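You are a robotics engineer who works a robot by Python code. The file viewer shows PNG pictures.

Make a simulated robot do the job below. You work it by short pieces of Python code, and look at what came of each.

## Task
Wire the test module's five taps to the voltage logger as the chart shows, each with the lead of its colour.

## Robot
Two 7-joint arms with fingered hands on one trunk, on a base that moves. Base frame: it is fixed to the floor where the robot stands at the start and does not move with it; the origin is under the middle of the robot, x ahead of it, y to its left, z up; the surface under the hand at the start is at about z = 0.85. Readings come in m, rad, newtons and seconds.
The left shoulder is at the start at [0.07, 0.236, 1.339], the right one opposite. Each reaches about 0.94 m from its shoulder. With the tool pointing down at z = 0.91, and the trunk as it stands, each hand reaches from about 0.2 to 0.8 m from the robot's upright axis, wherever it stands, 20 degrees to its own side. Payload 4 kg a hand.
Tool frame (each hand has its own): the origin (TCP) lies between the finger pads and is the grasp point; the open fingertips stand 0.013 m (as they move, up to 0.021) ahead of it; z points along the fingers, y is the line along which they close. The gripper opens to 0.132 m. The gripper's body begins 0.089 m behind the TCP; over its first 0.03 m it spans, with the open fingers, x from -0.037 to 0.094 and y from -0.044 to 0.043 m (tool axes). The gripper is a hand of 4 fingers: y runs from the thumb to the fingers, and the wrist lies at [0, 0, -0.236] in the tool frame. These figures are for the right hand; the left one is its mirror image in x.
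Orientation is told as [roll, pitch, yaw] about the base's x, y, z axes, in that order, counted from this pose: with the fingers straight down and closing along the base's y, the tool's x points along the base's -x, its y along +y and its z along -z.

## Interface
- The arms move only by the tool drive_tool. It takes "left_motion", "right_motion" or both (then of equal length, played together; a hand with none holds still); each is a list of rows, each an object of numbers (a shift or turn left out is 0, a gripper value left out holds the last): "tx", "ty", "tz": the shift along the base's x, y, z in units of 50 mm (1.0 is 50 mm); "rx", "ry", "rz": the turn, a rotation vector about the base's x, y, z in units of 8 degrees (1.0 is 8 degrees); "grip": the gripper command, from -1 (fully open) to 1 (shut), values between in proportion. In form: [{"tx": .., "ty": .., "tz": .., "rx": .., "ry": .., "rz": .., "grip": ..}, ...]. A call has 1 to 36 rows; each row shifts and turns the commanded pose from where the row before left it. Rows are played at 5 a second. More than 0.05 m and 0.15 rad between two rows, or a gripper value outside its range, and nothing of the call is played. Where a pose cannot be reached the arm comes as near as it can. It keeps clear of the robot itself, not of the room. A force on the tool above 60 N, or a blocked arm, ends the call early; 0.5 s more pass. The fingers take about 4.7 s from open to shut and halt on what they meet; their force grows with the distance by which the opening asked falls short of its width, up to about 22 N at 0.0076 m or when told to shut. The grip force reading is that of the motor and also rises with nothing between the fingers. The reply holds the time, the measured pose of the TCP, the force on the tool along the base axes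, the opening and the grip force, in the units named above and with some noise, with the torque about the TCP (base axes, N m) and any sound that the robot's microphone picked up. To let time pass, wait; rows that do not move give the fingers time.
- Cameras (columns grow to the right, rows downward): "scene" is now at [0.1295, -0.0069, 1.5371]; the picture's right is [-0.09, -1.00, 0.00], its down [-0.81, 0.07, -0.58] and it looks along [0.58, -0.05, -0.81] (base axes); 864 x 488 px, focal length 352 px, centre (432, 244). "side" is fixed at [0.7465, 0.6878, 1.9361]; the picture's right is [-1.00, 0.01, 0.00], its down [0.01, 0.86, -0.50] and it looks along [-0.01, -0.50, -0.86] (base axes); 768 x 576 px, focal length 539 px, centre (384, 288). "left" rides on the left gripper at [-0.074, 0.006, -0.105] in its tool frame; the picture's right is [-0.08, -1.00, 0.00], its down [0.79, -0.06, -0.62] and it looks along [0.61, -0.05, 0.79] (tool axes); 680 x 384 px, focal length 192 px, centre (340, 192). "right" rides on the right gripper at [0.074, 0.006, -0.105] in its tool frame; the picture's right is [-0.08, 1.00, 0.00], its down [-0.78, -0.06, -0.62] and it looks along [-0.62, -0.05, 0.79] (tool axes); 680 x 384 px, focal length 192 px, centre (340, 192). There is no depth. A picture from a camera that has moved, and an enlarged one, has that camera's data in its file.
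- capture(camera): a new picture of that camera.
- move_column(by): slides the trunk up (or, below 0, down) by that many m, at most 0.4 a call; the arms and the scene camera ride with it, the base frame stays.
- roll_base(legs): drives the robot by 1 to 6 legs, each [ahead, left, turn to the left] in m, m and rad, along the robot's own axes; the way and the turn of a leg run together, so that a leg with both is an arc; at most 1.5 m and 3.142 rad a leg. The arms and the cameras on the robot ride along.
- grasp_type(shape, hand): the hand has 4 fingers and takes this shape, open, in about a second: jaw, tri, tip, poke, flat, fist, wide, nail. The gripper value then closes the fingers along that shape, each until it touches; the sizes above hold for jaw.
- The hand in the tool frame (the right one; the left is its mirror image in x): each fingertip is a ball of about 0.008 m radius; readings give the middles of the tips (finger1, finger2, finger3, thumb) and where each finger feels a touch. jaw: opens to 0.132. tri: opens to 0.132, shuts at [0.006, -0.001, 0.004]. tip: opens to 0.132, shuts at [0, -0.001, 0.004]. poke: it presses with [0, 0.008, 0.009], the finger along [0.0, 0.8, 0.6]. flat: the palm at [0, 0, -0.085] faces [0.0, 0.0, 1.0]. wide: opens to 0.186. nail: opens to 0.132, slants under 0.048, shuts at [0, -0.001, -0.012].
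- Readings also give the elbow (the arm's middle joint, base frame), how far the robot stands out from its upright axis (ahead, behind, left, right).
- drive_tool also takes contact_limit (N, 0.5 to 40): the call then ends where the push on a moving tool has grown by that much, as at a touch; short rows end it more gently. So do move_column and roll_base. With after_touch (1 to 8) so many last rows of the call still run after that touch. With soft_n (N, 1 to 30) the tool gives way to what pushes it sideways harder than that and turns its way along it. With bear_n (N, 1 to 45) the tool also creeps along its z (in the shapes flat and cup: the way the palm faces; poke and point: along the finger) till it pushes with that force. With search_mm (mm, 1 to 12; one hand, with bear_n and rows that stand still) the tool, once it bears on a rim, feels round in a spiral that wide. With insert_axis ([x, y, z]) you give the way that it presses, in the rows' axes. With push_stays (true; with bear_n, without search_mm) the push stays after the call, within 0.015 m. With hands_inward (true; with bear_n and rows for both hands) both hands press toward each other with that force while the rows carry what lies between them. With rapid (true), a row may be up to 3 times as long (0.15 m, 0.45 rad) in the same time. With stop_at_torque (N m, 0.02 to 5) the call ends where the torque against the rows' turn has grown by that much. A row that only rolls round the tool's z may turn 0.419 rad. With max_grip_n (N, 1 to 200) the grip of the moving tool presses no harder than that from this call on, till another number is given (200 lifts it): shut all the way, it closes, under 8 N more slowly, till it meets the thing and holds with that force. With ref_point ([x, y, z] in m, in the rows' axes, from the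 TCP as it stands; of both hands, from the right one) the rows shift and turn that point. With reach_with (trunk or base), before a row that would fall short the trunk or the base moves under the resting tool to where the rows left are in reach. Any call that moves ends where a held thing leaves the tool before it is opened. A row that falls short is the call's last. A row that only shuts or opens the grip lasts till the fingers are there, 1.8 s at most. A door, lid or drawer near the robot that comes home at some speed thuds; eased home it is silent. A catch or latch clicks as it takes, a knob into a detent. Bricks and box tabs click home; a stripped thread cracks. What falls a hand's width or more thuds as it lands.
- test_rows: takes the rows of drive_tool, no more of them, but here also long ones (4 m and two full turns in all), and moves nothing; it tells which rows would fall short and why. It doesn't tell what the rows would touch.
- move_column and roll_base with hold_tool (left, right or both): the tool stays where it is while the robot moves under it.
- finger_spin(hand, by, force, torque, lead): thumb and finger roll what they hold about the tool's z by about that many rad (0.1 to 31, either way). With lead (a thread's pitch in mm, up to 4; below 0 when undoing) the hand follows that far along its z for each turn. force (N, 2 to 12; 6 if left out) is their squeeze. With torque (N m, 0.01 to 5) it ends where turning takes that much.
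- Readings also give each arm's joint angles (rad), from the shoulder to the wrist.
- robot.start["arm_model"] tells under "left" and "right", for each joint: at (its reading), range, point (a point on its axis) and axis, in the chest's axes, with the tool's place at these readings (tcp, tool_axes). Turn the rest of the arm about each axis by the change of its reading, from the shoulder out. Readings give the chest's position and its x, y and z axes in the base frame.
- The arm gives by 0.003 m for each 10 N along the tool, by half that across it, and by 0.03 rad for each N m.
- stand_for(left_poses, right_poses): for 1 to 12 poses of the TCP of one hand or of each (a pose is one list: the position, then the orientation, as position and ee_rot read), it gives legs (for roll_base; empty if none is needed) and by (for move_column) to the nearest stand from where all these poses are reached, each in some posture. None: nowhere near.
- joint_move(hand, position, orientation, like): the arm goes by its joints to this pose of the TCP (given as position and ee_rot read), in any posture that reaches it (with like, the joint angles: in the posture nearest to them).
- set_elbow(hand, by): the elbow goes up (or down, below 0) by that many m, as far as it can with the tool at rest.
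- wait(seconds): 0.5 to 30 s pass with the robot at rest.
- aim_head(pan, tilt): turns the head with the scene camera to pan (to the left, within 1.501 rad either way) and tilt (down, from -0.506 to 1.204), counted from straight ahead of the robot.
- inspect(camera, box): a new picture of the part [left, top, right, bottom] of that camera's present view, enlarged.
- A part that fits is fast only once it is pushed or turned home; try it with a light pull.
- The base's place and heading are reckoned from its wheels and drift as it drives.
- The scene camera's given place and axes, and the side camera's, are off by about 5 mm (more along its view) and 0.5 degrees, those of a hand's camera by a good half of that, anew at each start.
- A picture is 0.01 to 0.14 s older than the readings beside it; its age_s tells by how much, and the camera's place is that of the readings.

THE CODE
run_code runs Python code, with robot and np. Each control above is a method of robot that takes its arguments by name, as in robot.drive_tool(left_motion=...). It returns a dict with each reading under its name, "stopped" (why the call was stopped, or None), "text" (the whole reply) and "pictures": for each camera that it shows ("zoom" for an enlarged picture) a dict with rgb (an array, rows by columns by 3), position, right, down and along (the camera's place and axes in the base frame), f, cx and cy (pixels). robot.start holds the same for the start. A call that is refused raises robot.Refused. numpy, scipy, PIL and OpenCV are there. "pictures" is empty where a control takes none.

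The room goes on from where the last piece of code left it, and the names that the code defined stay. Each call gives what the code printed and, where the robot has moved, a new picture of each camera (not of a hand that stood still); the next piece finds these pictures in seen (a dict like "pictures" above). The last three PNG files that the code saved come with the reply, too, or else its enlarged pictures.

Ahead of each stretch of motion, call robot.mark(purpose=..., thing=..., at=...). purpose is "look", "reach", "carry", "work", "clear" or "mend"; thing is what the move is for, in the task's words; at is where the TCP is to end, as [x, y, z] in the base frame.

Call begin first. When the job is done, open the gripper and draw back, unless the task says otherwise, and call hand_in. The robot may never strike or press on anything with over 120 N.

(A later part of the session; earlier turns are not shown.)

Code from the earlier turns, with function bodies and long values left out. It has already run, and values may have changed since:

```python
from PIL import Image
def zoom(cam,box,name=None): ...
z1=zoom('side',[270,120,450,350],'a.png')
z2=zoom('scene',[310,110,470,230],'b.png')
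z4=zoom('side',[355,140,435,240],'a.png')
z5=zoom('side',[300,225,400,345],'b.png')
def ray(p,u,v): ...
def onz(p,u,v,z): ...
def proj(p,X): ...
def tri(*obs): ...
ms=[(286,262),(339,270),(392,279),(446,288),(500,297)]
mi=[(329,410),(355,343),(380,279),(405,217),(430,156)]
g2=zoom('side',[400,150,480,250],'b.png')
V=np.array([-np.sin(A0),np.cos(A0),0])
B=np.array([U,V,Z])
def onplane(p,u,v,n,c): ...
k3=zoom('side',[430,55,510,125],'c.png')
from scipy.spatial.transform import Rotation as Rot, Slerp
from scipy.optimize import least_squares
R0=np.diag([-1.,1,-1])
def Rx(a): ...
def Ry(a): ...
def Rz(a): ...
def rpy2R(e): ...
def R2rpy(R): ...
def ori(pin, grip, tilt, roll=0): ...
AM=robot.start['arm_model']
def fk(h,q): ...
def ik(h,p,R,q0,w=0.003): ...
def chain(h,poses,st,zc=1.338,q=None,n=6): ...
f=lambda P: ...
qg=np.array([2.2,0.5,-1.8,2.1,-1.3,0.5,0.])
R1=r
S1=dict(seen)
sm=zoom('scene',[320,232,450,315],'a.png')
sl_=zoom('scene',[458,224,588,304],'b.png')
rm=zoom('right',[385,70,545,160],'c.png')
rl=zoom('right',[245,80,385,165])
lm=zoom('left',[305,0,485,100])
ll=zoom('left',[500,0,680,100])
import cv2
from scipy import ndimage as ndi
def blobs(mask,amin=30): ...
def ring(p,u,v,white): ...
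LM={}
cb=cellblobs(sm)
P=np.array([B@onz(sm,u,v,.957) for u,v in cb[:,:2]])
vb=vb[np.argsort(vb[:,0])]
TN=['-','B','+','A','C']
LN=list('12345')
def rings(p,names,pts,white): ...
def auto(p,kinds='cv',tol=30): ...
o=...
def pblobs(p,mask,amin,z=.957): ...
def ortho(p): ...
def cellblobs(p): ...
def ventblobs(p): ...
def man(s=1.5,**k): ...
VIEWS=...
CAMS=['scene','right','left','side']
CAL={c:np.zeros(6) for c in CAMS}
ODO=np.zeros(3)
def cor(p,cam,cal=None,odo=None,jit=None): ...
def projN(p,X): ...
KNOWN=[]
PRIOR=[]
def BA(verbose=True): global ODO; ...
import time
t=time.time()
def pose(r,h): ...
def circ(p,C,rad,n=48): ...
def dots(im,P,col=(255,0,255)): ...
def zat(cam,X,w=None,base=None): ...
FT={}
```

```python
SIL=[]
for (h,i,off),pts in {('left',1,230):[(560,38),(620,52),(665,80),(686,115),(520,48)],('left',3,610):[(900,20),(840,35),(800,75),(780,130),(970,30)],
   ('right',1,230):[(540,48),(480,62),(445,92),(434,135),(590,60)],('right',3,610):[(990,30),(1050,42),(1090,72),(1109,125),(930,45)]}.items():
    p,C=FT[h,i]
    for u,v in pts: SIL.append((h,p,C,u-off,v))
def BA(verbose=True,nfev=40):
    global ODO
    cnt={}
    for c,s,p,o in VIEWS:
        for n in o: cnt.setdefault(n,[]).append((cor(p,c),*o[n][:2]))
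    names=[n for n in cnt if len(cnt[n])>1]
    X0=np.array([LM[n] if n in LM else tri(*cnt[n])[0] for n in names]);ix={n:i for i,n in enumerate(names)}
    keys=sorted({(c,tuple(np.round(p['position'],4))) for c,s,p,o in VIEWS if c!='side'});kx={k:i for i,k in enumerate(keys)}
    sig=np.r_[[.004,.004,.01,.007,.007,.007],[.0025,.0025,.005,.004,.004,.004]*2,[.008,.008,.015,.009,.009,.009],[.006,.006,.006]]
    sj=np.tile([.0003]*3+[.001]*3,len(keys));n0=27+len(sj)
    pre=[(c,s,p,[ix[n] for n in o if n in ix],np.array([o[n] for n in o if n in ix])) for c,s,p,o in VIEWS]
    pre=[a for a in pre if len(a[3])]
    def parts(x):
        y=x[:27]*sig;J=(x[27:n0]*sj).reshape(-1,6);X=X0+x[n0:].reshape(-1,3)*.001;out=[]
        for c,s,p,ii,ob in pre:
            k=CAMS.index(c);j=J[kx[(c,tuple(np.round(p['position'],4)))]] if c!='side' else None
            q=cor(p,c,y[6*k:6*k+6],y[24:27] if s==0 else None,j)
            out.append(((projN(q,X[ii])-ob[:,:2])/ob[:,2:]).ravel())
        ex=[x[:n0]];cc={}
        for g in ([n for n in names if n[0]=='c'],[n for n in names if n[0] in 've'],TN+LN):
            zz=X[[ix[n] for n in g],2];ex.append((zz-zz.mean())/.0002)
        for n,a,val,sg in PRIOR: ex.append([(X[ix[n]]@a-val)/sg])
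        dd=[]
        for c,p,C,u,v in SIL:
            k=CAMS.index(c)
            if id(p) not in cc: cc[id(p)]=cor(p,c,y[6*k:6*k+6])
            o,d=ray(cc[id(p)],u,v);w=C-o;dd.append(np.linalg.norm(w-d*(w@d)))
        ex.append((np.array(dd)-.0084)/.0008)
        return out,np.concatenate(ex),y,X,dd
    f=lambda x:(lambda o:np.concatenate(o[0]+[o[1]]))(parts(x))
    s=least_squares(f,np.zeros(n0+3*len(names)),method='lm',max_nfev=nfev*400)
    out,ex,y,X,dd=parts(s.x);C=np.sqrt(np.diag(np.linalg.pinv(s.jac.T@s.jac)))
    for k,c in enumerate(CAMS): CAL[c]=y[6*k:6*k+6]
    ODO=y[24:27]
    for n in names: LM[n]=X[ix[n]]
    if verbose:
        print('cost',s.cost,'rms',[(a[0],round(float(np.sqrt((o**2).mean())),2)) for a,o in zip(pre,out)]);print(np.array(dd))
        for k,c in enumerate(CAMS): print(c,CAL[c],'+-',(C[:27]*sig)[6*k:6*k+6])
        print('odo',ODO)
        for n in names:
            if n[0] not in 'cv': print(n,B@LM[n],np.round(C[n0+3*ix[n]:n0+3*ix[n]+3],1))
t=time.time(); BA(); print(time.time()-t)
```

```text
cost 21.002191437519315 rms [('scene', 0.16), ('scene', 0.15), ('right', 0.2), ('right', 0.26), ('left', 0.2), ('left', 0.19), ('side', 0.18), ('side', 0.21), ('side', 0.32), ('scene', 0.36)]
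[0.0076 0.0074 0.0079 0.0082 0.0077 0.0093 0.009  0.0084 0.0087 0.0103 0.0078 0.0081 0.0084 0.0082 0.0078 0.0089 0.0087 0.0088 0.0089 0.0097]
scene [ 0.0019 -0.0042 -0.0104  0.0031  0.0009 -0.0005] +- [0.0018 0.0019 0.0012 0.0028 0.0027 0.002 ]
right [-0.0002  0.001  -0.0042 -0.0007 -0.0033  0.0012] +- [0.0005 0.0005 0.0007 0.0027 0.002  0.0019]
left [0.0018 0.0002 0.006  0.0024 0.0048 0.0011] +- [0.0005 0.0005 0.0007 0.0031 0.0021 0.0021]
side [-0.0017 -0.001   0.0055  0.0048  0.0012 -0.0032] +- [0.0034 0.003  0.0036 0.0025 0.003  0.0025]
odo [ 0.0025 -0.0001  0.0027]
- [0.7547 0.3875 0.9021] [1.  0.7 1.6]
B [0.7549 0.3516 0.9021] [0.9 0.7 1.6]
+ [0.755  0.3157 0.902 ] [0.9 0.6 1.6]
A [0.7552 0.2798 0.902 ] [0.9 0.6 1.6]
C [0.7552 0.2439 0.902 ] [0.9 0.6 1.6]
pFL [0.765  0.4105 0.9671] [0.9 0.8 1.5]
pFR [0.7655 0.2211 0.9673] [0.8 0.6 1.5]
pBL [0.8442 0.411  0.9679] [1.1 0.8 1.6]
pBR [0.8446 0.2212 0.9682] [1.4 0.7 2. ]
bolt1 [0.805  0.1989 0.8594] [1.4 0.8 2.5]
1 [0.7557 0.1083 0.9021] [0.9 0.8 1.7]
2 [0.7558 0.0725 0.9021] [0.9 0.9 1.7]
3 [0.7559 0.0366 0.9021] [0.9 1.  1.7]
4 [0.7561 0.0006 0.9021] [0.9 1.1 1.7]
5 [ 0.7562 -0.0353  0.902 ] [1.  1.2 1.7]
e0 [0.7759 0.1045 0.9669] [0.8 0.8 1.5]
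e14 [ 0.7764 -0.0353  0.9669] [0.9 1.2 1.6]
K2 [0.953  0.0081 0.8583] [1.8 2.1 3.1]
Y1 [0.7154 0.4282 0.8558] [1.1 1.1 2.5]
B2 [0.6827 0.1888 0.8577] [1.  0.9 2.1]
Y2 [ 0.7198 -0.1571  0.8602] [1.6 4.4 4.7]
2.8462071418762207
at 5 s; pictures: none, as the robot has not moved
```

```python
PLG=dict(L=.030,W=.013,P=.014)
def plugpts(O,R,d=PLG):
    a=np.radians(22.5+45*np.arange(8));rr=d['W']/2/np.cos(np.pi/8)
    ring_=np.c_[np.zeros(8),rr*np.cos(a),rr*np.sin(a)]
    return O+np.r_[ring_,ring_-[d['L'],0,0]]@R.T
def plugness(p,col):
    a=cv2.GaussianBlur(p['rgb'].astype(np.float32),(0,0),.8)+6;r,g,b=a[...,0],a[...,1],a[...,2];s=r+g+b
    if col=='blue': return np.clip((b-r)/s/.33,0,1)
    if col=='green': return np.clip((g-(r+b)/2)/s/.25,0,1)
    if col=='yellow': return np.clip(((r+g)/2-b)/s/.3,0,1)
    if col=='red': return np.clip((r-g)/s/.4,0,1)
    return np.clip((110-s/3)/70,0,1)
def drawplug(im,p,O,R,col=(255,0,255),d=PLG):
    Q=projN(p,plugpts(O,R,d));h=cv2.convexHull(Q.astype(np.float32))[:,0]
    for a,b in zip(h,np.roll(h,1,0)): dots(im,np.linspace(a,b,max(2,int(np.linalg.norm(a-b)/2))),col)
    dots(im,circ(p,O+R[:,0]*(d['P']-.002),.002,40),col)
def PR_(yaw,pitch=0,roll=0): return B.T@Rz(yaw)@Ry(-pitch)@Rx(roll)
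def fitplug(views,col,O,R,sig,tips=(),dims=False,rng=.004,extra=None):
    # views: corrected pictures; sig: prior on (xyz in plug axes, rot in plug axes); tips: (pic,u,v) of the middle of the pin's round end
    sig=np.array(sig,float);F=[plugness(p,col) for p in views];x=np.zeros(9)
    def mk(x):
        d={k:PLG[k]+(x[6+i]*.002 if dims else 0) for i,k in enumerate('LWP')}
        return O+R@(x[:3]*sig[:3]),R@Rot.from_rotvec(x[3:6]*sig[3:]).as_matrix(),d
    for it in range(7):
        o,Rr,d=mk(x);X=plugpts(o,Rr,d);E=[]
        for p,f in zip(views,F):
            Q=projN(p,X);hi=cv2.convexHull(Q.astype(np.float32),returnPoints=False)[:,0];c=Q.mean(0)
            ppm=p['f']/((o-p['position'])@p['along']);Rg=max(3,int(ppm*max(rng*.6**it,.0007)));ts=np.arange(-Rg-3,Rg+4.);e=[]
            for i,j in zip(hi,np.roll(hi,1)):
                L=np.linalg.norm(Q[i]-Q[j])
                if L<3: continue
                n=np.array([Q[i,1]-Q[j,1],Q[j,0]-Q[i,0]])/L
                if n@(Q[i]-c)<0:n=-n
                m=max(1,int(L/max(3,ppm*.0008)))
                for w in (np.arange(m)+.5)/m:
                    q=Q[i]*(1-w)+Q[j]*w;P=q+np.outer(ts,n)
                    pr=ndi.map_coordinates(f,[P[:,1]-.5,P[:,0]-.5],order=1,mode='nearest')
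                    k=np.nonzero((pr[:-1]>=.6)&(pr[1:]<.6))[0];k=k[(k>=2)&(k<len(ts)-3)]
                    if len(k)==0: continue
                    k=k[np.abs(ts[k]).argmin()];t=ts[k]+(pr[k]-.6)/(pr[k]-pr[k+1])
                    e.append((i,j,w,*(q+n*t),*n,ppm))
            E.append(np.array(e).reshape(-1,8))
        def res(x):
            o,Rr,d=mk(x);X=plugpts(o,Rr,d);out=[]
            for p,e in zip(views,E):
                Q=projN(p,X);q=Q[e[:,0].astype(int)]*(1-e[:,2:3])+Q[e[:,1].astype(int)]*e[:,2:3]
                s=np.maximum(1.5,e[:,7]*.0002);r_=((q-e[:,3:5])*e[:,5:7]).sum(1)/s;c=max(1,6*.5**it)
                out.append(np.sign(r_)*c*np.sqrt(np.log1p((r_/c)**2)))
            for p,u,v in tips:
                ppm=p['f']/((o-p['position'])@p['along']);out.append((proj(p,o+Rr[:,0]*(d['P']-.002))-[u,v])/max(.6,ppm*.00008))
            if extra: out.append(extra(o,Rr))
            return np.concatenate(out+[x])
        x=least_squares(res,x).x
    o,Rr,d=mk(x);ax=B@Rr[:,0]
    print(col,'front',B@o,'yaw %.1f pitch %.1f'%(np.degrees(np.arctan2(ax[1],ax[0])),np.degrees(np.arcsin(ax[2]))),'roll %.1f'%np.degrees(x[3]*sig[3]),[len(e) for e in E],{k:round(v,4) for k,v in d.items()} if dims else '')
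    return o,Rr
def show(items,fn,half=(150,110),sc=2):
    ims=[]
    for p,O,R in items:
        im=p['rgb'].copy();drawplug(im,p,O,R);u,v=proj(p,O-R[:,0]*.008).astype(int)
        im=np.pad(im,((400,400),(400,400),(0,0)));ims.append(cv2.resize(im[v+400-half[1]:v+400+half[1],u+400-half[0]:u+400+half[0]],None,fx=sc,fy=sc,interpolation=cv2.INTER_CUBIC))
    Image.fromarray(np.hstack(ims)).save(fn)
def look(cam,X,w=None): return cor(zat(cam,X,w),cam)
TB=[.01,.01,.0003,.02,.01,.2]
PLUG={};it=[]
for n,col,g,yaw,cams in [('B1','blue',[.681,.766,.8565],90,['scene','side']),('B2','blue',[.683,.203,.8565],-90,['scene','left']),('Y1','yellow',[.715,.415,.8565],90,['scene','left']),('Y2','yellow',[.72,-.142,.8565],-90,['right','side'])]:
    O=B.T@np.array(g);vs=[look(c,O) for c in cams]
    for p in vs:
        o,Rr=fitplug([p],col,O,PR_(yaw),TB,dims=True,rng=.006);it.append((p,o,Rr))
    PLUG[n]=fitplug(vs,col,o,Rr,TB)
show(it[:4],'a.png',(110,90));show(it[4:],'b.png',(110,90))
cg2=cor(g2,'side');a=onz(cg2,266,378,.852);c=onz(cg2,206,478,.852)
print('rib',B@a,B@onplane(cg2,398,160,V,a@V),'plate',B@c)
print('topL',[B@tri((cg2,346,69),(cor(sl_,'scene'),435,423))[0]],'topR',B@tri((cor(k3,'side'),352,120),(cor(S1['scene'],'scene'),730,277))[0])
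print('rib2',B@onz(cor(S1['right'],'right'),230,50,.852),B@onz(cor(S1['right'],'right'),318,39,.852),B@onz(cor(S1['right'],'right'),205,59,.852))
```

```text
blue front [0.6813 0.7618 0.8565] yaw 90.1 pitch -0.1 roll -0.0 [98] {'L': np.float64(0.0292), 'W': np.float64(0.0123), 'P': np.float64(0.014)}
blue front [0.6812 0.7599 0.8565] yaw 90.2 pitch 0.0 roll 0.0 [95] {'L': np.float64(0.0298), 'W': np.float64(0.0121), 'P': np.float64(0.014)}
blue front [0.681  0.7602 0.8572] yaw 90.2 pitch -0.5 roll -5.6 [92, 95] 
blue front [0.6832 0.2024 0.8565] yaw -89.7 pitch -0.1 roll -0.0 [84] {'L': np.float64(0.0298), 'W': np.float64(0.012), 'P': np.float64(0.014)}
blue front [0.682  0.2019 0.8565] yaw -90.2 pitch -0.0 roll -0.0 [83] {'L': np.float64(0.0295), 'W': np.float64(0.0118), 'P': np.float64(0.014)}
blue front [0.6827 0.2023 0.8567] yaw -90.1 pitch -0.1 roll 0.3 [84, 51] 
yellow front [0.7167 0.415  0.8565] yaw 90.4 pitch -0.1 roll 0.0 [86] {'L': np.float64(0.0298), 'W': np.float64(0.0121), 'P': np.float64(0.014)}
yellow front [0.716  0.4145 0.8565] yaw 90.4 pitch -0.0 roll 0.0 [91] {'L': np.float64(0.0303), 'W': np.float64(0.0122), 'P': np.float64(0.014)}
yellow front [0.7162 0.4146 0.8569] yaw 90.2 pitch -0.2 roll 5.2 [84, 89] 
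yellow front [ 0.7199 -0.1453  0.8565] yaw -89.6 pitch -0.0 roll -0.1 [82] {'L': np.float64(0.0295), 'W': np.float64(0.0123), 'P': np.float64(0.014)}
yellow front [ 0.7202 -0.1463  0.8565] yaw -89.6 pitch -0.0 roll -0.0 [57] {'L': np.float64(0.0297), 'W': np.float64(0.0121), 'P': np.float64(0.014)}
yellow front [ 0.72   -0.1451  0.8567] yaw -89.2 pitch -0.3 roll 3.8 [82, 59] 
rib [0.6644 0.047  0.852 ] [0.6202 0.047  1.0067] plate [0.6745 0.1069 0.852 ]
topL [array([0.6345, 0.1084, 1.1147])] topR [ 0.6353 -0.1917  1.1146]
rib2 [ 0.663 -0.134  0.852] [0.6597 0.0483 0.852 ] [ 0.6735 -0.1928  0.852 ]
at 5 s; pictures: a.png, b.png
```

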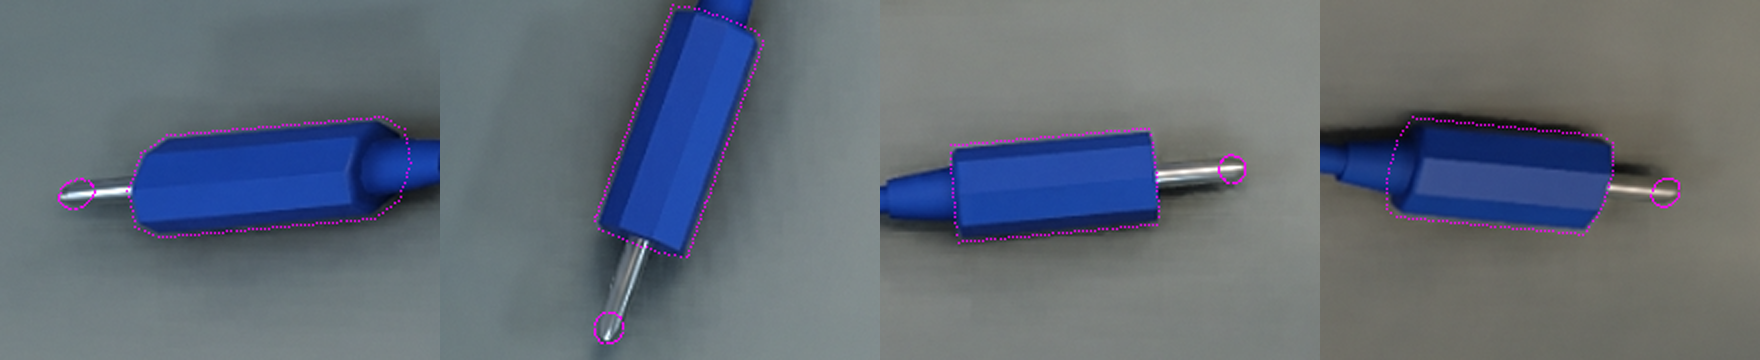

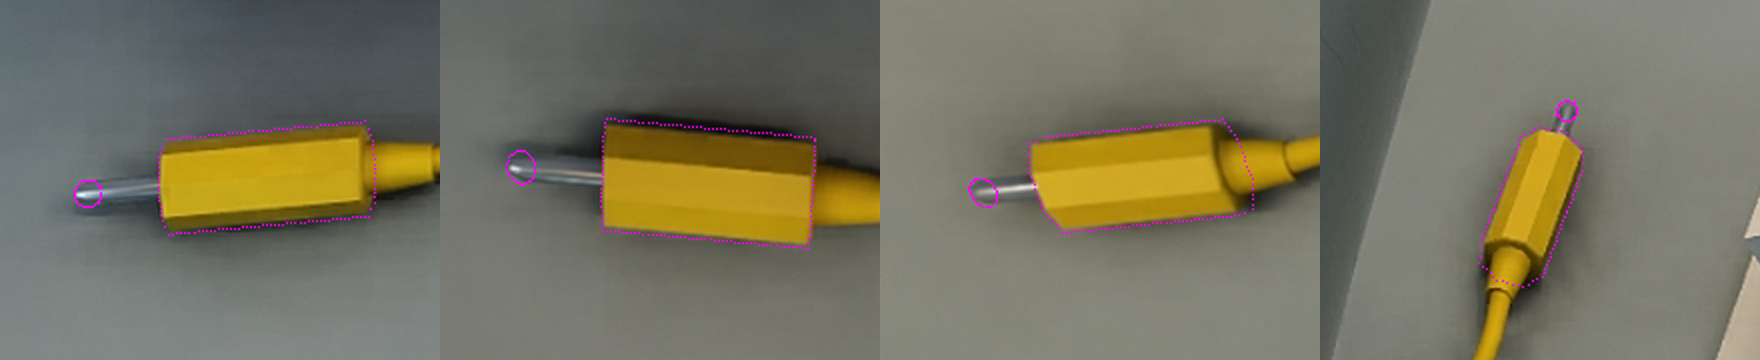

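```python
PLG['W']=.012
ST={'r':R1}
def g_of(w): return float(np.clip(1-2*w/.132,-1,1))
GR={'left':-1.,'right':-1.}
def track(h,wps,smooth=3,start=None):
    # wps: (bench pos, R, opening or None, rows)
    p,R=start or pose(ST['r'],h);g=GR[h];P=[p];Q=[R];G=[g]
    for pos,Rn,w,n in wps:
        pn=B.T@np.array(pos,float);gn=g if w is None else g_of(w);rv=Rot.from_matrix(Rn@R.T).as_rotvec()
        for k in range(1,n+1):
            s=k/n;P.append(p+(pn-p)*s);Q.append(Rot.from_rotvec(rv*s).as_matrix()@R);G.append(g+(gn-g)*s)
        p,R,g=pn,Rn,gn
    if smooth>1:
        m=smooth-1;P=[P[0]]*m+P+[P[-1]]*m;Q=[Q[0]]*m+Q+[Q[-1]]*m;G=[G[0]]*m+G+[G[-1]]*m;N=len(P)-m
        P=[np.mean(P[i:i+smooth],0) for i in range(N)];Q=[Rot.from_matrix(Q[i:i+smooth]).mean().as_matrix() for i in range(N)];G=[float(np.mean(G[i:i+smooth])) for i in range(N)]
    return P,Q,G
def rows_of(tr,h):
    P,Q,G=tr;out=[];chg=abs(np.ptp(G))>1e-9
    for i in range(1,len(P)):
        t=(P[i]-P[i-1])/.05;rv=np.degrees(Rot.from_matrix(Q[i]@Q[i-1].T).as_rotvec())/8
        d=dict(zip(['tx','ty','tz','rx','ry','rz'],map(float,np.r_[t,rv])))
        if chg: d['grip']=float(np.clip(G[i],-1,1))
        out.append(d)
    return out
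def desc(R,grip):
    M=B@R@R0.T@Rz(0 if grip=='L' else 180).T
    a=Rot.from_matrix(M).as_euler('ZXY',degrees=True);return np.round([a[0],-a[2],a[1]*(1 if grip=='L' else -1)],1)
GT={'left':'L','right':'R'}
def rep(r,hs=('left','right')):
    ST['r']=r
    print('t',r['time_s'],'stopped:',r['stopped'],{k:v for k,v in r.items() if k not in R1 and 'touch' not in k})
    for h in hs:
        p,R=pose(r,h);ft=np.array(r[h+'_fingertips'])
        print(' ',h,B@p,'pin/tilt/roll',desc(R,GT[h]),'F',np.round(B@np.array(r[h+'_contact_force']),1),'w',r[h+'_gripper_width'],'gf',r[h+'_finger_force'],[v for k,v in r.items() if 'touch' in k and h in k])
        print('    tips',ft[1],ft[3],'q',r[h+'_joint angles'],'elbow',np.round(B@np.array(r[h+'_elbow']),2))
def go(left=None,right=None,test=False,**kw):
    a={h:rows_of(t,h) for h,t in (('left',left),('right',right)) if t}
    n=max(map(len,a.values()))
    for h in a: a[h]+=[{'tx':0.}]*(n-len(a[h]))
    args={h+'_motion':v for h,v in a.items()}
    if test: print(n,robot.test_rows(**args)['text']);return
    r=robot.drive_tool(**args,**kw)
    for h,t in (('left',left),('right',right)):
        if t: GR[h]=t[2][-1]
    rep(r,list(a));return r
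def tcp_for(pinch,R,zt=.006): return np.array(pinch)-B@R@np.array([0,-.001,zt])
def mark(purpose,thing,pos): robot.mark(purpose=purpose,thing=thing,at=[round(float(a),4) for a in B.T@np.array(pos)])
RL=ori(90,'L',27);pl=tcp_for([.6811,.7605-.021,.885],RL)
tl=track('left',[([.68,.68,1.02],ori(75,'L',22),.045,14),(pl,RL,.02,7)])
go(left=tl,test=True)
mark('reach','blue lead, plug for the module',pl);r=go(left=tl)
RR=ori(-90,'R',11)
qr,e=ik('right',np.array([.675-.291,.225-.262,1.2-1.338]),B@RR,qg);print(qr,e)
mark('reach','blue lead, plug for the logger',[.683,.226,.865])
r=robot.joint_move(hand='right',position=list(map(float,B.T@np.array([.675,.225,1.2]))),orientation=list(map(float,R2rpy(RR))),like=list(map(float,qr)));rep(r)
```

```text
23 every row is in reach
left fingertips at the last pose, as now bent (base frame): [[0.783, 0.535, 0.912], [0.805, 0.514, 0.888], [0.77, 0.496, 0.891], [0.948, 0.467, 0.888]]
t 10.6 stopped: None {"left joints allow a turn about the tool's z of": [2.443, -3.491]}
  left [0.6793 0.7374 0.8916] pin/tilt/roll [90.  27.2  0.4] F [-0.5  0.3  0.3] w 0.0202 gf 0.0 []
    tips [-0.0002  0.0178  0.0049] [-0.0007 -0.0201  0.0044] q [1.744, 1.005, -2.396, 1.986, -1.307, -0.449, -0.564] elbow [0.57 0.78 1.35]
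[ 2.2741  0.1642 -1.7621  1.9856 -1.4347  0.65    0.161 ] 1.9959819413835768e-05
Traceback (most recent call last):
  File "code18", line 56, in <module>
    r=robot.joint_move(hand='right',position=list(map(float,B.T@np.array([.675,.225,1.2]))),orientation=list(map(float,R2rpy(RR))),like=list(map(float,qr)));rep(r)
Refused: it found no way there; nothing moved
at 11 s; pictures: scene, left, side
```

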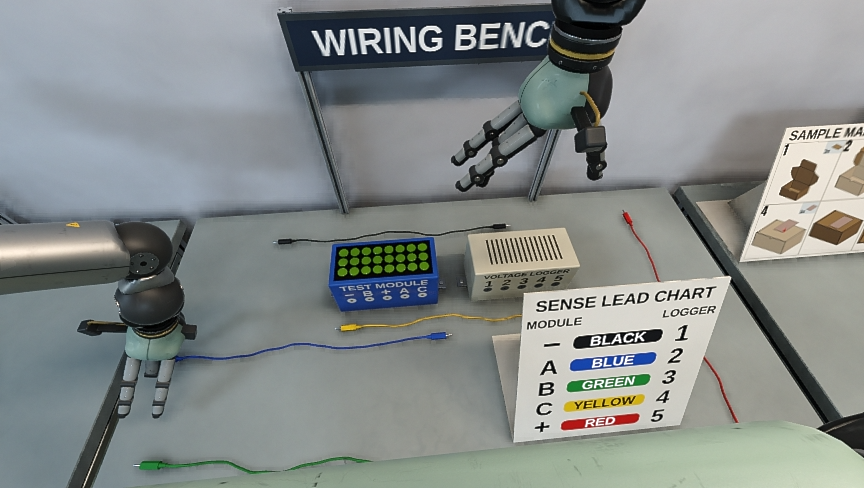

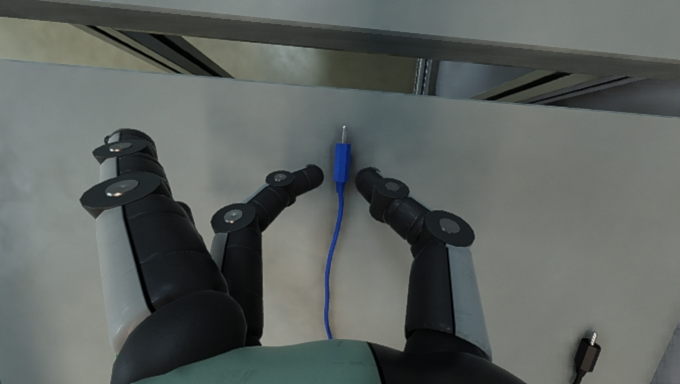

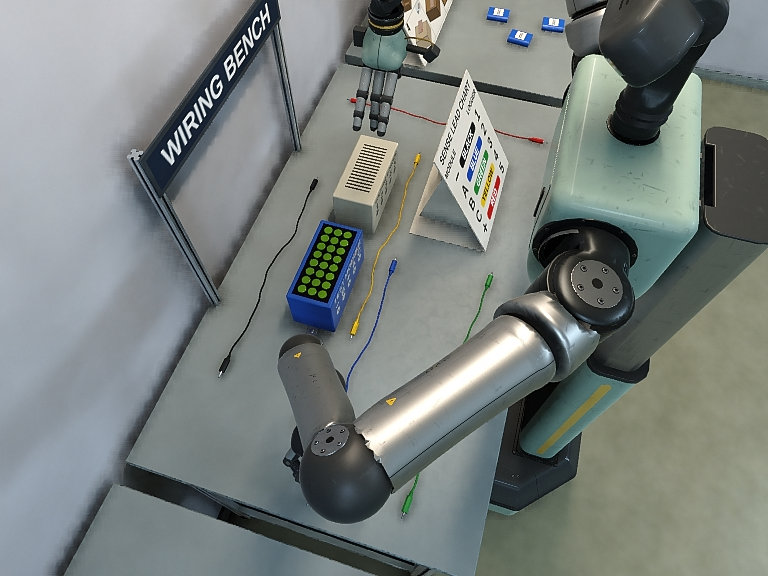

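```python
def chest(r=None):
    r=r or ST['r'];return np.array(r['chest position']),np.array(r['chest axes']).T
def fkw(h,q):
    c,M=chest();p,R,pts=fk(h,q);return B@(c+M@p),M@R,(B@(c+pts@M.T).T).T
def ikw(h,pos,R,q0,w=.003):
    c,M=chest();return ik(h,M.T@(B.T@np.array(pos)-c),M.T@R,q0,w)
qa=np.array(ST['r']['right_joint angles'])
def dev(q1):
    F=[fkw('right',qa+(q1-qa)*s) for s in np.linspace(0,1,21)];P=np.array([f[0] for f in F]);a,b=P[0],P[-1]
    t=np.clip((P-a)@(b-a)/((b-a)@(b-a)),0,1);return np.linalg.norm(P-a-np.outer(t,b-a),axis=1).max(),P[:,2].min(),max(np.degrees(np.arccos(-f[1][2,2])) for f in F)
print(dev(qr))
for pos in ([.675,.225,1.2],[.70,.225,1.12],[.72,.15,1.23],[.75,.08,1.23],[.75,0,1.23]):
    for q0 in (qg,np.array([1.8,.3,-1.3,2,-1.4,.6,0]),np.array([2.4,.3,-2.3,2,-.8,.6,0])):
        q1,e=ikw('right',pos,RR,q0);print(pos,np.round(q1,2),round(e,4),np.round(dev(q1),3))
print(ST['r']['text'])
pL=look('left',B.T@np.array([.681,.745,.856]));o,Rr=fitplug([pL],'blue',*PLUG['B1'],[.01,.01,.003,.02,.01,.2]);show([(pL,o,Rr)],'a.png',(340,190),1)
hz=zoom('left',[190,150,490,350],'b.png')
```

```text
code19:11: RuntimeWarning: invalid value encountered in arccos
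  t=np.clip((P-a)@(b-a)/((b-a)@(b-a)),0,1);return np.linalg.norm(P-a-np.outer(t,b-a),axis=1).max(),P[:,2].min(),max(np.degrees(np.arccos(-f[1][2,2])) for f in F)
(np.float64(0.19994838425984685), np.float64(1.199134936729569), np.float64(nan))
[0.675, 0.225, 1.2] [ 2.28  0.17 -1.75  2.01 -1.43  0.65  0.18] 0.0 [0.199 1.2     nan]
[0.675, 0.225, 1.2] [ 2.25  0.18 -1.73  2.   -1.47  0.64  0.17] 0.0 [0.2 1.2 nan]
[0.675, 0.225, 1.2] [ 2.59  0.08 -2.08  2.06 -0.96  0.79  0.29] 0.0 [0.183 1.2     nan]
[0.7, 0.225, 1.12] [ 2.12  0.14 -1.86  1.98 -1.36  0.46  0.19] 0.0 [0.206 1.12    nan]
[0.7, 0.225, 1.12] [ 2.04  0.16 -1.78  1.96 -1.47  0.42  0.17] 0.0 [0.213 1.12    nan]
[0.7, 0.225, 1.12] [ 2.41  0.02 -2.17  2.03 -0.92  0.6   0.3 ] 0.0 [0.186 1.12    nan]
[0.72, 0.15, 1.23] [ 2.38  0.33 -1.9   1.97 -1.47  0.68 -0.09] 0.0 [0.213 1.217   nan]
[0.72, 0.15, 1.23] [ 2.38  0.33 -1.9   1.97 -1.47  0.68 -0.09] 0.0 [0.213 1.217   nan]
[0.72, 0.15, 1.23] [ 2.67  0.2  -2.25  2.03 -1.01  0.82  0.02] 0.0 [0.193 1.213   nan]
[0.75, 0.08, 1.23] [ 2.43  0.46 -2.05  1.95 -1.47  0.64 -0.29] 0.0 [0.222 1.198   nan]
[0.75, 0.08, 1.23] [ 2.43  0.46 -2.05  1.95 -1.47  0.64 -0.29] 0.0 [0.222 1.198   nan]
[0.75, 0.08, 1.23] [ 2.69  0.29 -2.42  2.01 -1.03  0.79 -0.18] 0.0 [0.197 1.192   nan]
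[0.75, 0, 1.23] [ 2.53  0.61 -2.21  2.   -1.47  0.6  -0.45] 0.0 [0.158 1.18    nan]
[0.75, 0, 1.23] [ 2.53  0.61 -2.21  2.   -1.47  0.6  -0.45] 0.0001 [0.158 1.18    nan]
[0.75, 0, 1.23] [ 2.76  0.42 -2.57  2.04 -1.08  0.73 -0.37] 0.0 [0.132 1.174   nan]
time_s: 10.6
left_position: [0.8748, 0.4899, 0.8916]
left_ee_rot: [0.008, -0.474, 1.252]
left_contact_force: [-0.4, 0.4, 0.3]
left_torque: [-0.04, 0.0, 0.02]
left_gripper_width: 0.0202
left_finger_force: 0.0
left_shape: tip
left_fingertips: [[-0.0233, 0.1024, -0.0115], [-0.0002, 0.0178, 0.0049], [0.0226, 0.1022, -0.012], [-0.0007, -0.0201, 0.0044]]
left_joint angles: [1.744, 1.005, -2.396, 1.986, -1.307, -0.449, -0.564]
left_elbow: [0.7812, 0.5648, 1.35]
right_position: [0.7326, -0.1468, 1.2315]
right_ee_rot: [-0.002, 0.001, -0.314]
right_contact_force: [-0.3, 0.6, 0.3]
right_torque: [0.0, 0.02, 0.01]
right_gripper_width: 0.1319
right_finger_force: 0.1
right_shape: tip
right_fingertips: [[0.0226, 0.1035, -0.0116], [-0.0008, 0.0739, 0.0059], [-0.0234, 0.1022, -0.0129], [-0.0005, -0.0757, 0.0042]]
right_joint angles: [-0.616, 2.555, 1.002, 2.039, -1.246, 0.691, 1.339]
right_elbow: [0.4787, -0.3063, 1.5774]
left joints allow a turn about the tool's z of: [2.443, -3.491]
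trunk travel left (down, up): [-0.818, 0.122]
robot x, y, heading: [0.3584, 0.1584, -0.31]
stands out: [0.503, 0.288, 0.602, 0.483]
chest position: [0.3631, 0.1588, 1.3383]
chest axes: [[0.9512, -0.3085, -0.0031], [0.3085, 0.9512, -0.0008], [0.0031, -0.0002, 1.0]]
head pan, tilt: [-0.091, 0.946]
blue front [0.6832 0.7637 0.8567] yaw 90.0 pitch -0.3 roll -1.8 [93]
at 11 s; pictures: a.png, b.png
```

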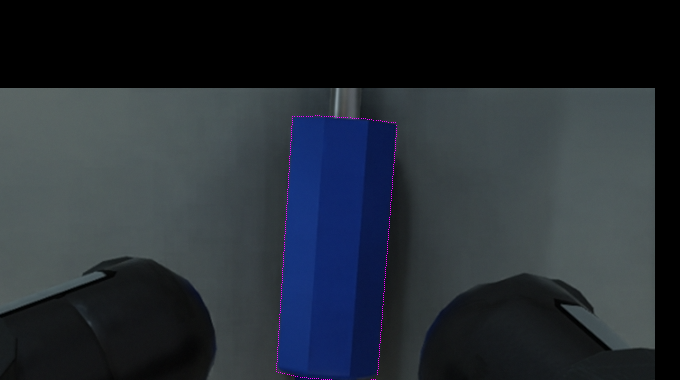

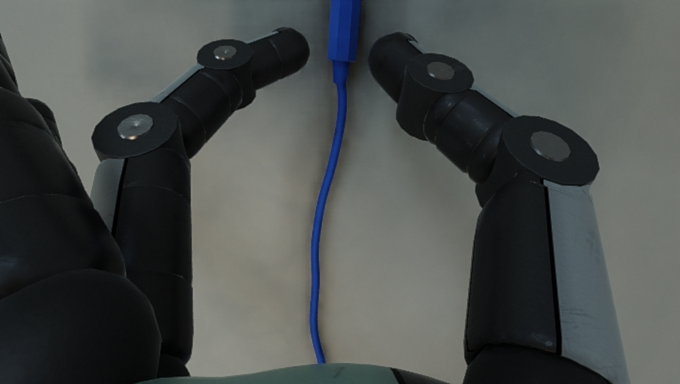

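```python
def intool(p,h,r=None):
    T,R=pose(r or ST['r'],h);q=dict(p);q['position']=R.T@(p['position']-T)
    for k in ('right','down','along'): q[k]=R.T@p[k]
    return q
ht=intool(cor(hz,'left'),'left');print(ht['position'],intool(ortho(hz),'left')['position'])
X=np.array([1.,0,0])
for n,(u,v),x in [('DIP',(224,52),-.0105),('PIP',(134,127),-.0115),('tIP',(440,70),-.0115),('tMCP',(550,145),-.013),('DIPe',(197,55),-.0095),('DIPe',(252,52),-.0095),('PIPe',(91,140),-.0105),('PIPe',(179,120),-.0105),('tIPe',(403,68),-.0105),('tIPe',(474,76),-.0105),('tMe',(496,138),-.012),('tMe',(599,165),-.012)]:
    print(n,onplane(ht,u,v,X,x))
h0=intool(cor(seen['left'],'left'),'left')
print(onplane(h0,120,146,X,-.0335),onplane(h0,121,188,X,-.0345))
hs=zoom('scene',[65,215,215,425],'a.png')
print(ht['f'])
```

```text
[-0.0703  0.0045 -0.1007] [-0.074   0.0066 -0.1053]
DIP [-0.0105  0.0321 -0.0134]
PIP [-0.0115  0.0432 -0.045 ]
tIP [-0.0115 -0.0289 -0.0171]
tMCP [-0.013  -0.047  -0.0454]
DIPe [-0.0095  0.0395 -0.0143]
DIPe [-0.0095  0.0248 -0.0111]
PIPe [-0.0105  0.0507 -0.0483]
PIPe [-0.0105  0.0353 -0.0412]
tIPe [-0.0105 -0.0188 -0.0159]
tIPe [-0.0105 -0.0389 -0.0176]
tMe [-0.012  -0.0359 -0.0431]
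tMe [-0.012  -0.0564 -0.0496]
[-0.0335  0.0837 -0.0331] [-0.0345  0.0613 -0.0584]
368.1
at 11 s; pictures: a.png
```

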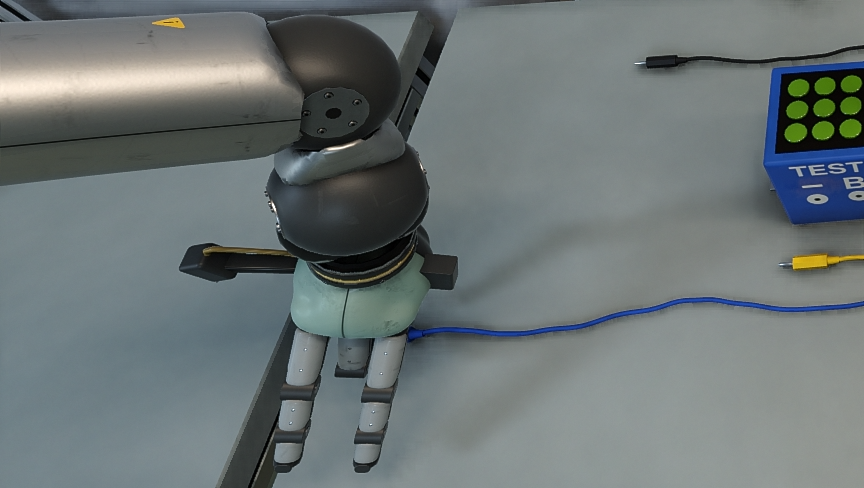

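```python
def hand_spheres(h,w=.02,plug=None):
    s=1 if h=='right' else -1;S=[];N=[]
    def seg(n,a,b,r1,r2=None,k=5):
        for t in np.linspace(0,1,k): S.append([*(np.array(a)*(1-t)+np.array(b)*t),r1+((r2 or r1)-r1)*t]);N.append(n)
    t=(w-.02)/.112;L=lambda a,b:np.array(a)*(1-t)+np.array(b)*t
    f=[L([0,.018,.005],[0,.074,.005]),L([0,.033,-.012],[0,.068,-.017]),L([0,.044,-.044],[0,.056,-.05]),[0,.03,-.095]]
    th=[L([0,-.02,.0044],[0,-.076,.004]),L([0,-.029,-.017],[0,-.069,-.018]),L([0,-.047,-.045],[0,-.056,-.048]),[0,-.03,-.09]]
    for i,(a,b) in enumerate([(.0084,.0093),(.0093,.0105),(.0105,.0105)]):
        seg('finger',f[i],f[i+1],a,b);seg('thumb',th[i],th[i+1],a+.001,b+.0015)
        for x in (-.023,.023):
            q=[[x,.1025,-.0115],[x,.084,-.032],[x,.061,-.058],[x,.03,-.095]];seg('idle',q[i],q[i+1],a,b)
    for x in (-.025,0,.025):
        for y in (-.031,0,.031): seg('palm',[x,y,-.1],[x*.9,y*.85,-.135],.015,k=3)
    seg('cuff',[0,0,-.15],[0,0,-.2],.034,k=4);seg('wrist',[0,0,-.236],[0,0,-.24],.04,k=2)
    seg('cam',[s*.04,.006,-.112],[s*.07,.006,-.112],.008,k=4);seg('cam',[s*.08,.006,-.112],[s*.08,.006,-.114],.018,k=2)
    seg('block',[-s*.046,0,-.112],[-s*.046,0,-.15],.016,k=4)
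    if plug is not None:
        O,a=plug;seg('plug',O-a*.004,O-a*.036,.0065);seg('pin',O,O+a*.012,.002)
    return np.array(S),np.array(N)
def sdbox(P,lo,hi):
    lo,hi=np.array(lo),np.array(hi);d=np.abs(P-(lo+hi)/2)-(hi-lo)/2
    return np.linalg.norm(np.maximum(d,0),axis=1)+np.minimum(d.max(1),0)
def sdtri(P,v):
    T=np.array([[.483,.85],[.665,.85],[.604,1.062]]);Q=P[:,[0,2]];d=[];ins=np.ones(len(P),bool)
    for a,b in zip(T,np.roll(T,-1,0)):
        t=np.clip((Q-a)@(b-a)/((b-a)@(b-a)),0,1);d.append(np.linalg.norm(Q-a-np.outer(t,b-a),axis=1));ins&=((b-a)[0]*(Q-a)[:,1]-(b-a)[1]*(Q-a)[:,0])>0
    return np.hypot(np.where(ins,0,np.min(d,0)),P[:,1]-v)-.002
DONE=[]
def env(P):
    Pb=(P-[.483,0,.85])@np.array([[.5,0,.866],[0,1,0],[.866,0,-.5]]).T
    E={'module':sdbox(P,[.755,.211,.8],[.855,.421,.968]),'logger':sdbox(P,[.756,-.069,.8],[.856,.141,.967]),'board':sdbox(Pb,[0,-.192,-.004],[.306,.108,0]),'rib1':sdtri(P,.047),'rib2':sdtri(P,-.133),
       'post':np.minimum(sdbox(P,[1.03,.42,.8],[1.06,.45,1.4]),sdbox(P,[1.03,-.08,.8],[1.06,-.05,1.4])),'sign':sdbox(P,[1.015,-.08,1.27],[1.06,.45,1.42])}
    for n in DONE:
        c=B@LM[n];E['plug'+n]=np.hypot(np.hypot(P[:,1]-c[1],P[:,2]-c[2]),np.maximum(0,c[0]-.04-P[:,0]))-.0063
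    return E
def clear(h,P,Q,G=None,plug=None,w=.02,table=False,skip=(),pr=True):
    best={}
    for i,(p,R) in enumerate(zip(P,Q)):
        S,N=hand_spheres(h,max(.012,(1-G[i])*.066) if G is not None else w,plug);k=~np.isin(N,skip);S,N=S[k],N[k]
        W=(p+S[:,:3]@R.T)@B.T;E=env(W)
        if table: E['table']=W[:,2]-.85
        for e,d in E.items():
            d=d-S[:,3];j=d.argmin()
            if e not in best or d[j]<best[e][0]: best[e]=(round(float(d[j]),4),str(N[j]),i)
    if pr: print(h,'clear',{e:v for e,v in best.items() if v[0]<.03})
    return best
for pos in ([.70,.225,1.12],[.69,.23,1.06]):
    q1,e=ikw('right',pos,RR,np.array([2.45,.3,-2.35,2,-.75,.6,0]));print(q1,dev(q1))
    F=[fkw('right',qa+(q1-qa)*s) for s in np.linspace(0,1,41)]
    b=clear('right',[B.T@f[0] for f in F],[f[1] for f in F],w=.132,pr=False);print(b)
```

```text
[ 2.4403  0.0004 -2.201   2.0309 -0.8668  0.6125  0.3176] (np.float64(0.1838675008257864), np.float64(1.119454046045317), np.float64(nan))
{'module': (0.1286, 'thumb', 38), 'logger': (0.1613, 'thumb', 40), 'board': (0.096, 'idle', 40), 'rib1': (0.1637, 'idle', 40), 'rib2': (0.1712, 'thumb', 14), 'post': (0.2155, 'block', 21), 'sign': (0.1954, 'block', 23)}
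[ 2.3138 -0.0569 -2.2337  2.043  -0.8386  0.4698  0.3796] (np.float64(0.18539835759345635), np.float64(1.0599708772469625), np.float64(nan))
{'module': (0.0726, 'thumb', 39), 'logger': (0.116, 'thumb', 40), 'board': (0.0889, 'cam', 40), 'rib1': (0.1536, 'idle', 40), 'rib2': (0.156, 'thumb', 14), 'post': (0.2147, 'block', 20), 'sign': (0.1936, 'block', 22)}
at 11 s; pictures: none, as the robot has not moved
```

```python
pos=[.70,.225,1.12]
q1,e=ikw('right',pos,RR,np.array([2.45,.3,-2.35,2,-.75,.6,0]))
r=robot.joint_move(hand='right',position=list(map(float,B.T@np.array(pos))),orientation=list(map(float,R2rpy(RR))),like=list(map(float,q1)));rep(r)
```

```text
Traceback (most recent call last):
  File "code22", line 4, in <module>
    r=robot.joint_move(hand='right',position=list(map(float,B.T@np.array(pos))),orientation=list(map(float,R2rpy(RR))),like=list(map(float,q1)));rep(r)
Refused: it found no way there; nothing moved
at 11 s; pictures: scene, side
```

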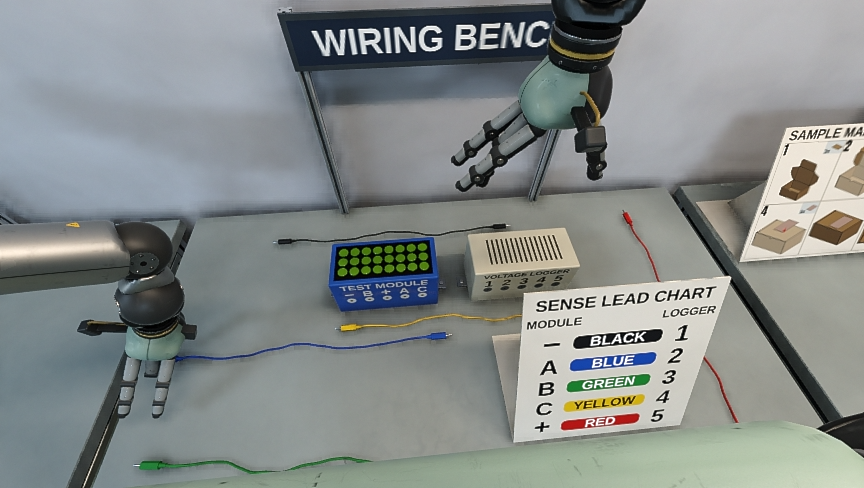

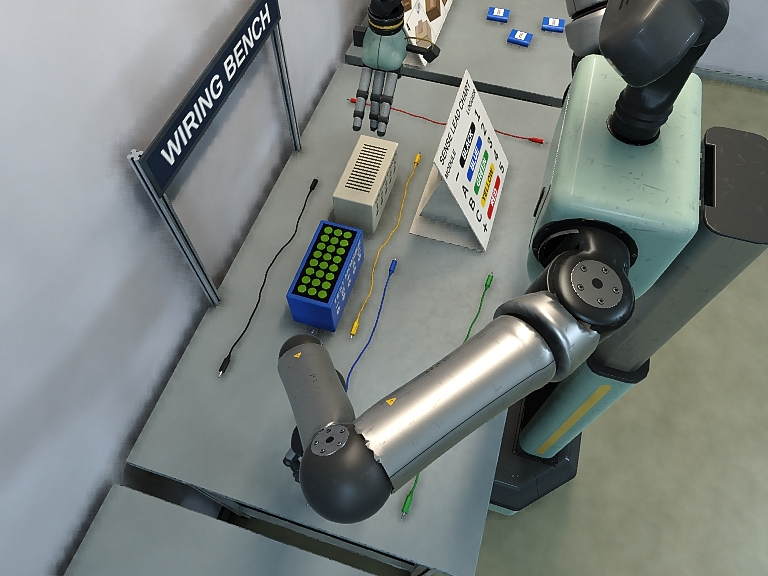

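```python
pr_=tcp_for([.6827,.2023+.024,.885],RR)
tr=track('right',[([.68,.225,1.08],ori(-90,'R',8),.06,12),(pr_,RR,.02,9)])
go(right=tr,test=True)
q1,e=ikw('right',pos,RR,np.array([2.45,.3,-2.35,2,-.75,.6,0]))
for s in np.linspace(0,1,9):
    f=fkw('right',qa+(q1-qa)*s);print(s,f[0],B@f[1][:,2])
```

```text
23 right hand would fall short: row 5, 6, 7, 8, 9, 10, 11, 12, 13, 15, 17, 18, 19, 20, 21, 22 (row 5: joint 2, 5 at its end (1 is at the shoulder); short by 0.018 m and 0.14 rad; another posture of the arm reaches the last pose; with reach_with the robot looks for a place from which the rows are in reach)
right fingertips at the last pose, as now bent (base frame): [[0.614, 0.016, 0.907], [0.648, 0.025, 0.886], [0.628, 0.059, 0.899], [0.79, -0.021, 0.887]]
0.0 [0.7404 0.0877 1.2317] [ 0.0012 -0.0001 -1.    ]
0.125 [ 0.7545 -0.043   1.2727] [ 0.1623  0.1631 -0.9732]
0.25 [ 0.7457 -0.0943  1.2576] [ 0.2778  0.4206 -0.8637]
0.375 [ 0.7573 -0.045   1.2263] [ 0.2765  0.6899 -0.6691]
0.5 [0.7667 0.0811 1.2243] [ 0.1009  0.8646 -0.4923]
0.625 [0.7311 0.225  1.2379] [-0.1783  0.8594 -0.4792]
0.75 [0.6627 0.3193 1.215 ] [-0.3677  0.6456 -0.6693]
0.875 [0.6353 0.3196 1.1487] [-0.301   0.2638 -0.9164]
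1.0 [0.7   0.225 1.12 ] [ 0.     -0.1908 -0.9816]
at 11 s; pictures: scene, side
```

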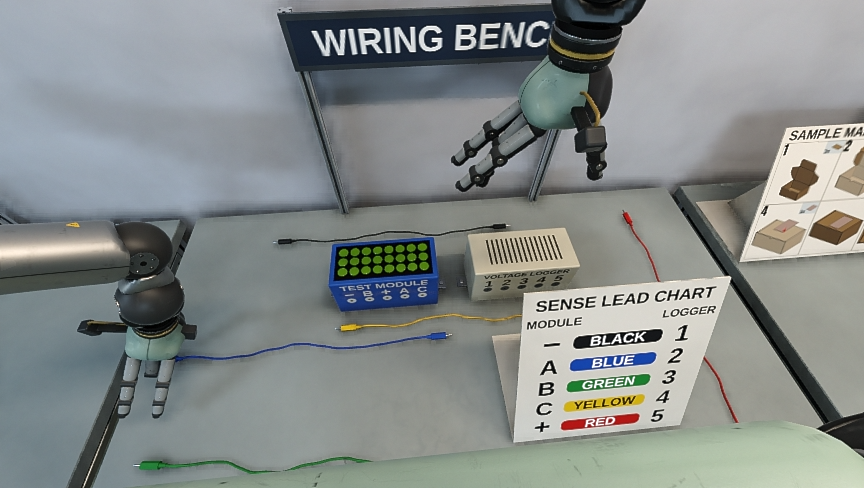

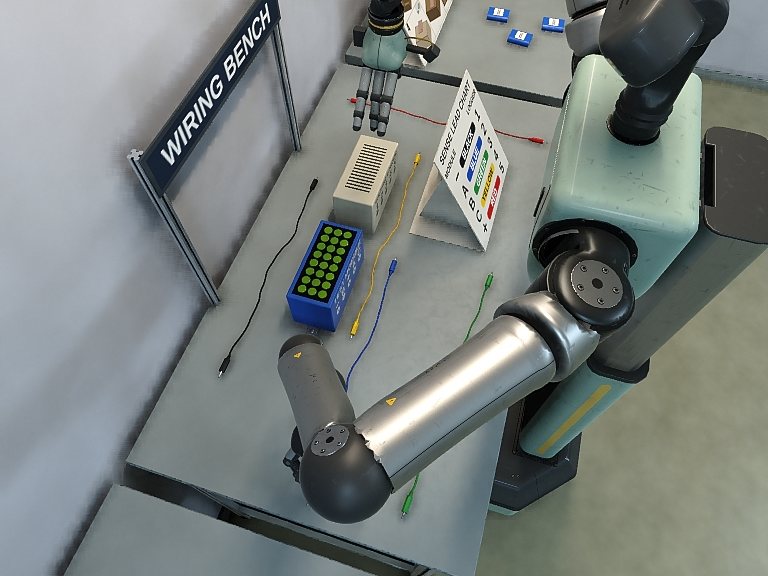

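```python
from scipy.optimize import minimize
lo,hi=np.array(AM['right']['range']).T
def cost(q1,pr=False):
    F=[fkw('right',qa+(q1-qa)*s) for s in np.linspace(0,1,13)];P=np.array([f[0] for f in F]);a,b=P[0],P[-1]
    t=np.clip((P-a)@(b-a)/((b-a)@(b-a)),0,1);d=np.linalg.norm(P-a-np.outer(t,b-a),axis=1).max()
    d2=np.linalg.norm(P-a-np.outer(np.linspace(0,1,13),b-a),axis=1).max()
    ang=Rot.from_matrix(F[-1][1]@RR.T).magnitude()
    if pr: print(np.round(q1,2),'dev %.3f %.3f'%(d,d2),b,desc(F[-1][1],'R'))
    return d+.5*d2+WP*np.sum((b-[.72,.17,1.15])**2)+WA*ang**2
C_=[]
for WP,WA in ((8,.3),(5,.1),(3,.05)):
    s=minimize(cost,q1,bounds=list(zip(lo+.12,hi-.12)),method='SLSQP');cost(s.x,True);C_.append(s.x)
    F=[fkw('right',qa+(s.x-qa)*t) for t in np.linspace(0,1,41)]
    print(clear('right',[B.T@f[0] for f in F],[f[1] for f in F],w=.132,pr=False))
```

```text
[ 2.67  0.05 -2.44  2.11 -0.61  0.72  0.26] dev 0.175 0.199 [0.7079 0.1677 1.1575] [-90.2   9.4   1.4]
{'module': (0.1504, 'thumb', 37), 'logger': (0.1697, 'thumb', 39), 'board': (0.0616, 'finger', 40), 'rib1': (0.1408, 'idle', 40), 'rib2': (0.1836, 'thumb', 13), 'post': (0.2265, 'block', 19), 'sign': (0.2077, 'block', 21)}
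[ 2.67  0.05 -2.45  2.1  -0.6   0.79  0.24] dev 0.173 0.196 [0.6955 0.1655 1.1584] [-90.5   9.8   5.5]
{'module': (0.1495, 'thumb', 38), 'logger': (0.1654, 'thumb', 39), 'board': (0.0644, 'finger', 40), 'rib1': (0.1446, 'finger', 40), 'rib2': (0.1818, 'thumb', 13), 'post': (0.2277, 'block', 20), 'sign': (0.2089, 'block', 2)}
[ 2.62 -0.02 -2.29  2.15 -0.9   0.68  0.31] dev 0.177 0.196 [0.6892 0.1474 1.1527] [-92.   21.7  -2.7]
{'module': (0.1495, 'thumb', 37), 'logger': (0.1621, 'thumb', 38), 'board': (0.0431, 'finger', 40), 'rib1': (0.1206, 'finger', 40), 'rib2': (0.1674, 'thumb', 13), 'post': (0.2304, 'block', 3), 'sign': (0.2097, 'block', 1)}
at 11 s; pictures: none, as the robot has not moved
```

```python
def jm(pos,R,like=None):
    kw={} if like is None else dict(like=list(map(float,like)))
    try:
        r=robot.joint_move(hand='right',position=list(map(float,B.T@np.array(pos))),orientation=list(map(float,R2rpy(R))),**kw);rep(r);return True
    except robot.Refused as e: print(pos,'refused',e);return False
ok=jm([.71,.168,1.165],RR,C_[0])
if not ok:
    for pos in ([.78,.10,1.2],[.78,.04,1.2]):
        q1,e=ikw('right',pos,RR,C_[0]);cost(q1,True)
        F=[fkw('right',qa+(q1-qa)*t) for t in np.linspace(0,1,41)]
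        b=clear('right',[B.T@f[0] for f in F],[f[1] for f in F],w=.132,pr=False);print(b['board'])
        if b['board'][0]>.04 and jm(pos,RR,q1): break
```

```text
[0.71, 0.168, 1.165] refused it found no way there; nothing moved
[ 2.67  0.12 -2.57  1.93 -0.78  0.79 -0.08] dev 0.196 0.200 [0.78 0.1  1.2 ] [-90.  11.  -0.]
(0.0713, 'idle', 38)
[0.78, 0.1, 1.2] refused it found no way there; nothing moved
[ 2.65  0.29 -2.57  1.96 -0.95  0.72 -0.26] dev 0.176 0.199 [0.78 0.04 1.2 ] [-90.  11.  -0.]
(0.0532, 'finger', 37)
[0.78, 0.04, 1.2] refused it found no way there; nothing moved
at 11 s; pictures: scene, side
```

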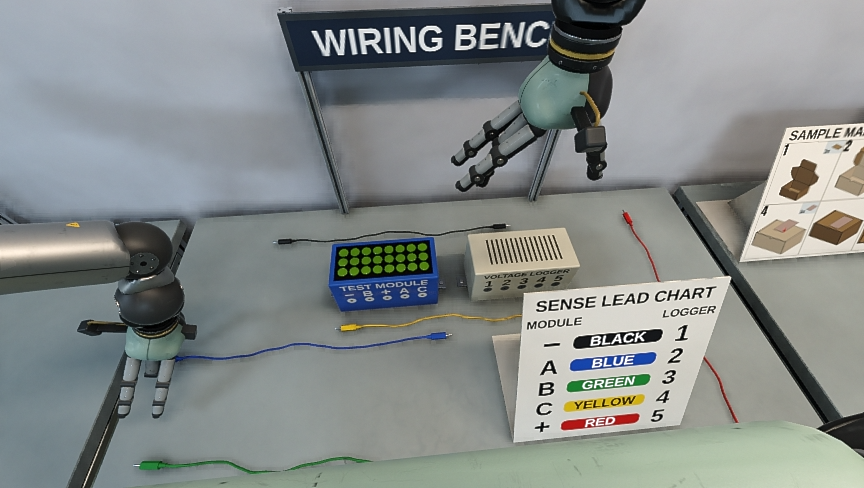

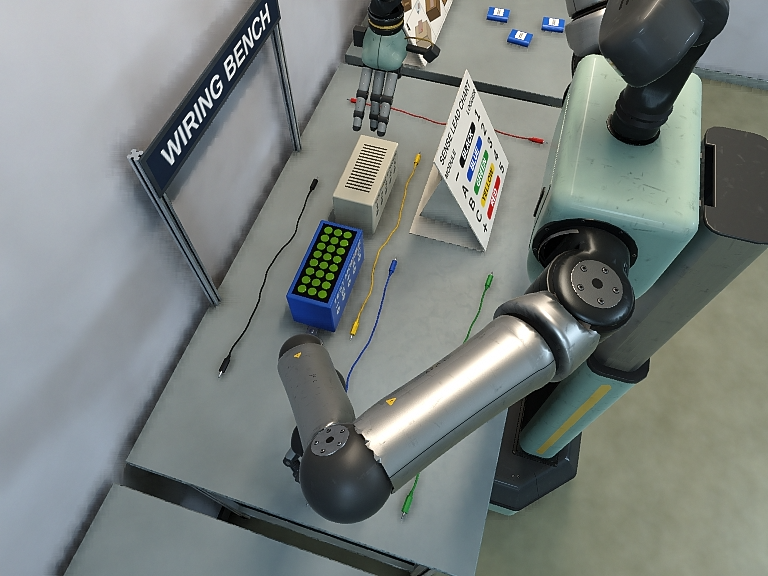

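```python
ok=jm([.69,.226,1.08],RR)
```

```text
[0.69, 0.226, 1.08] refused it found no way there; nothing moved
at 11 s; pictures: scene, side
```

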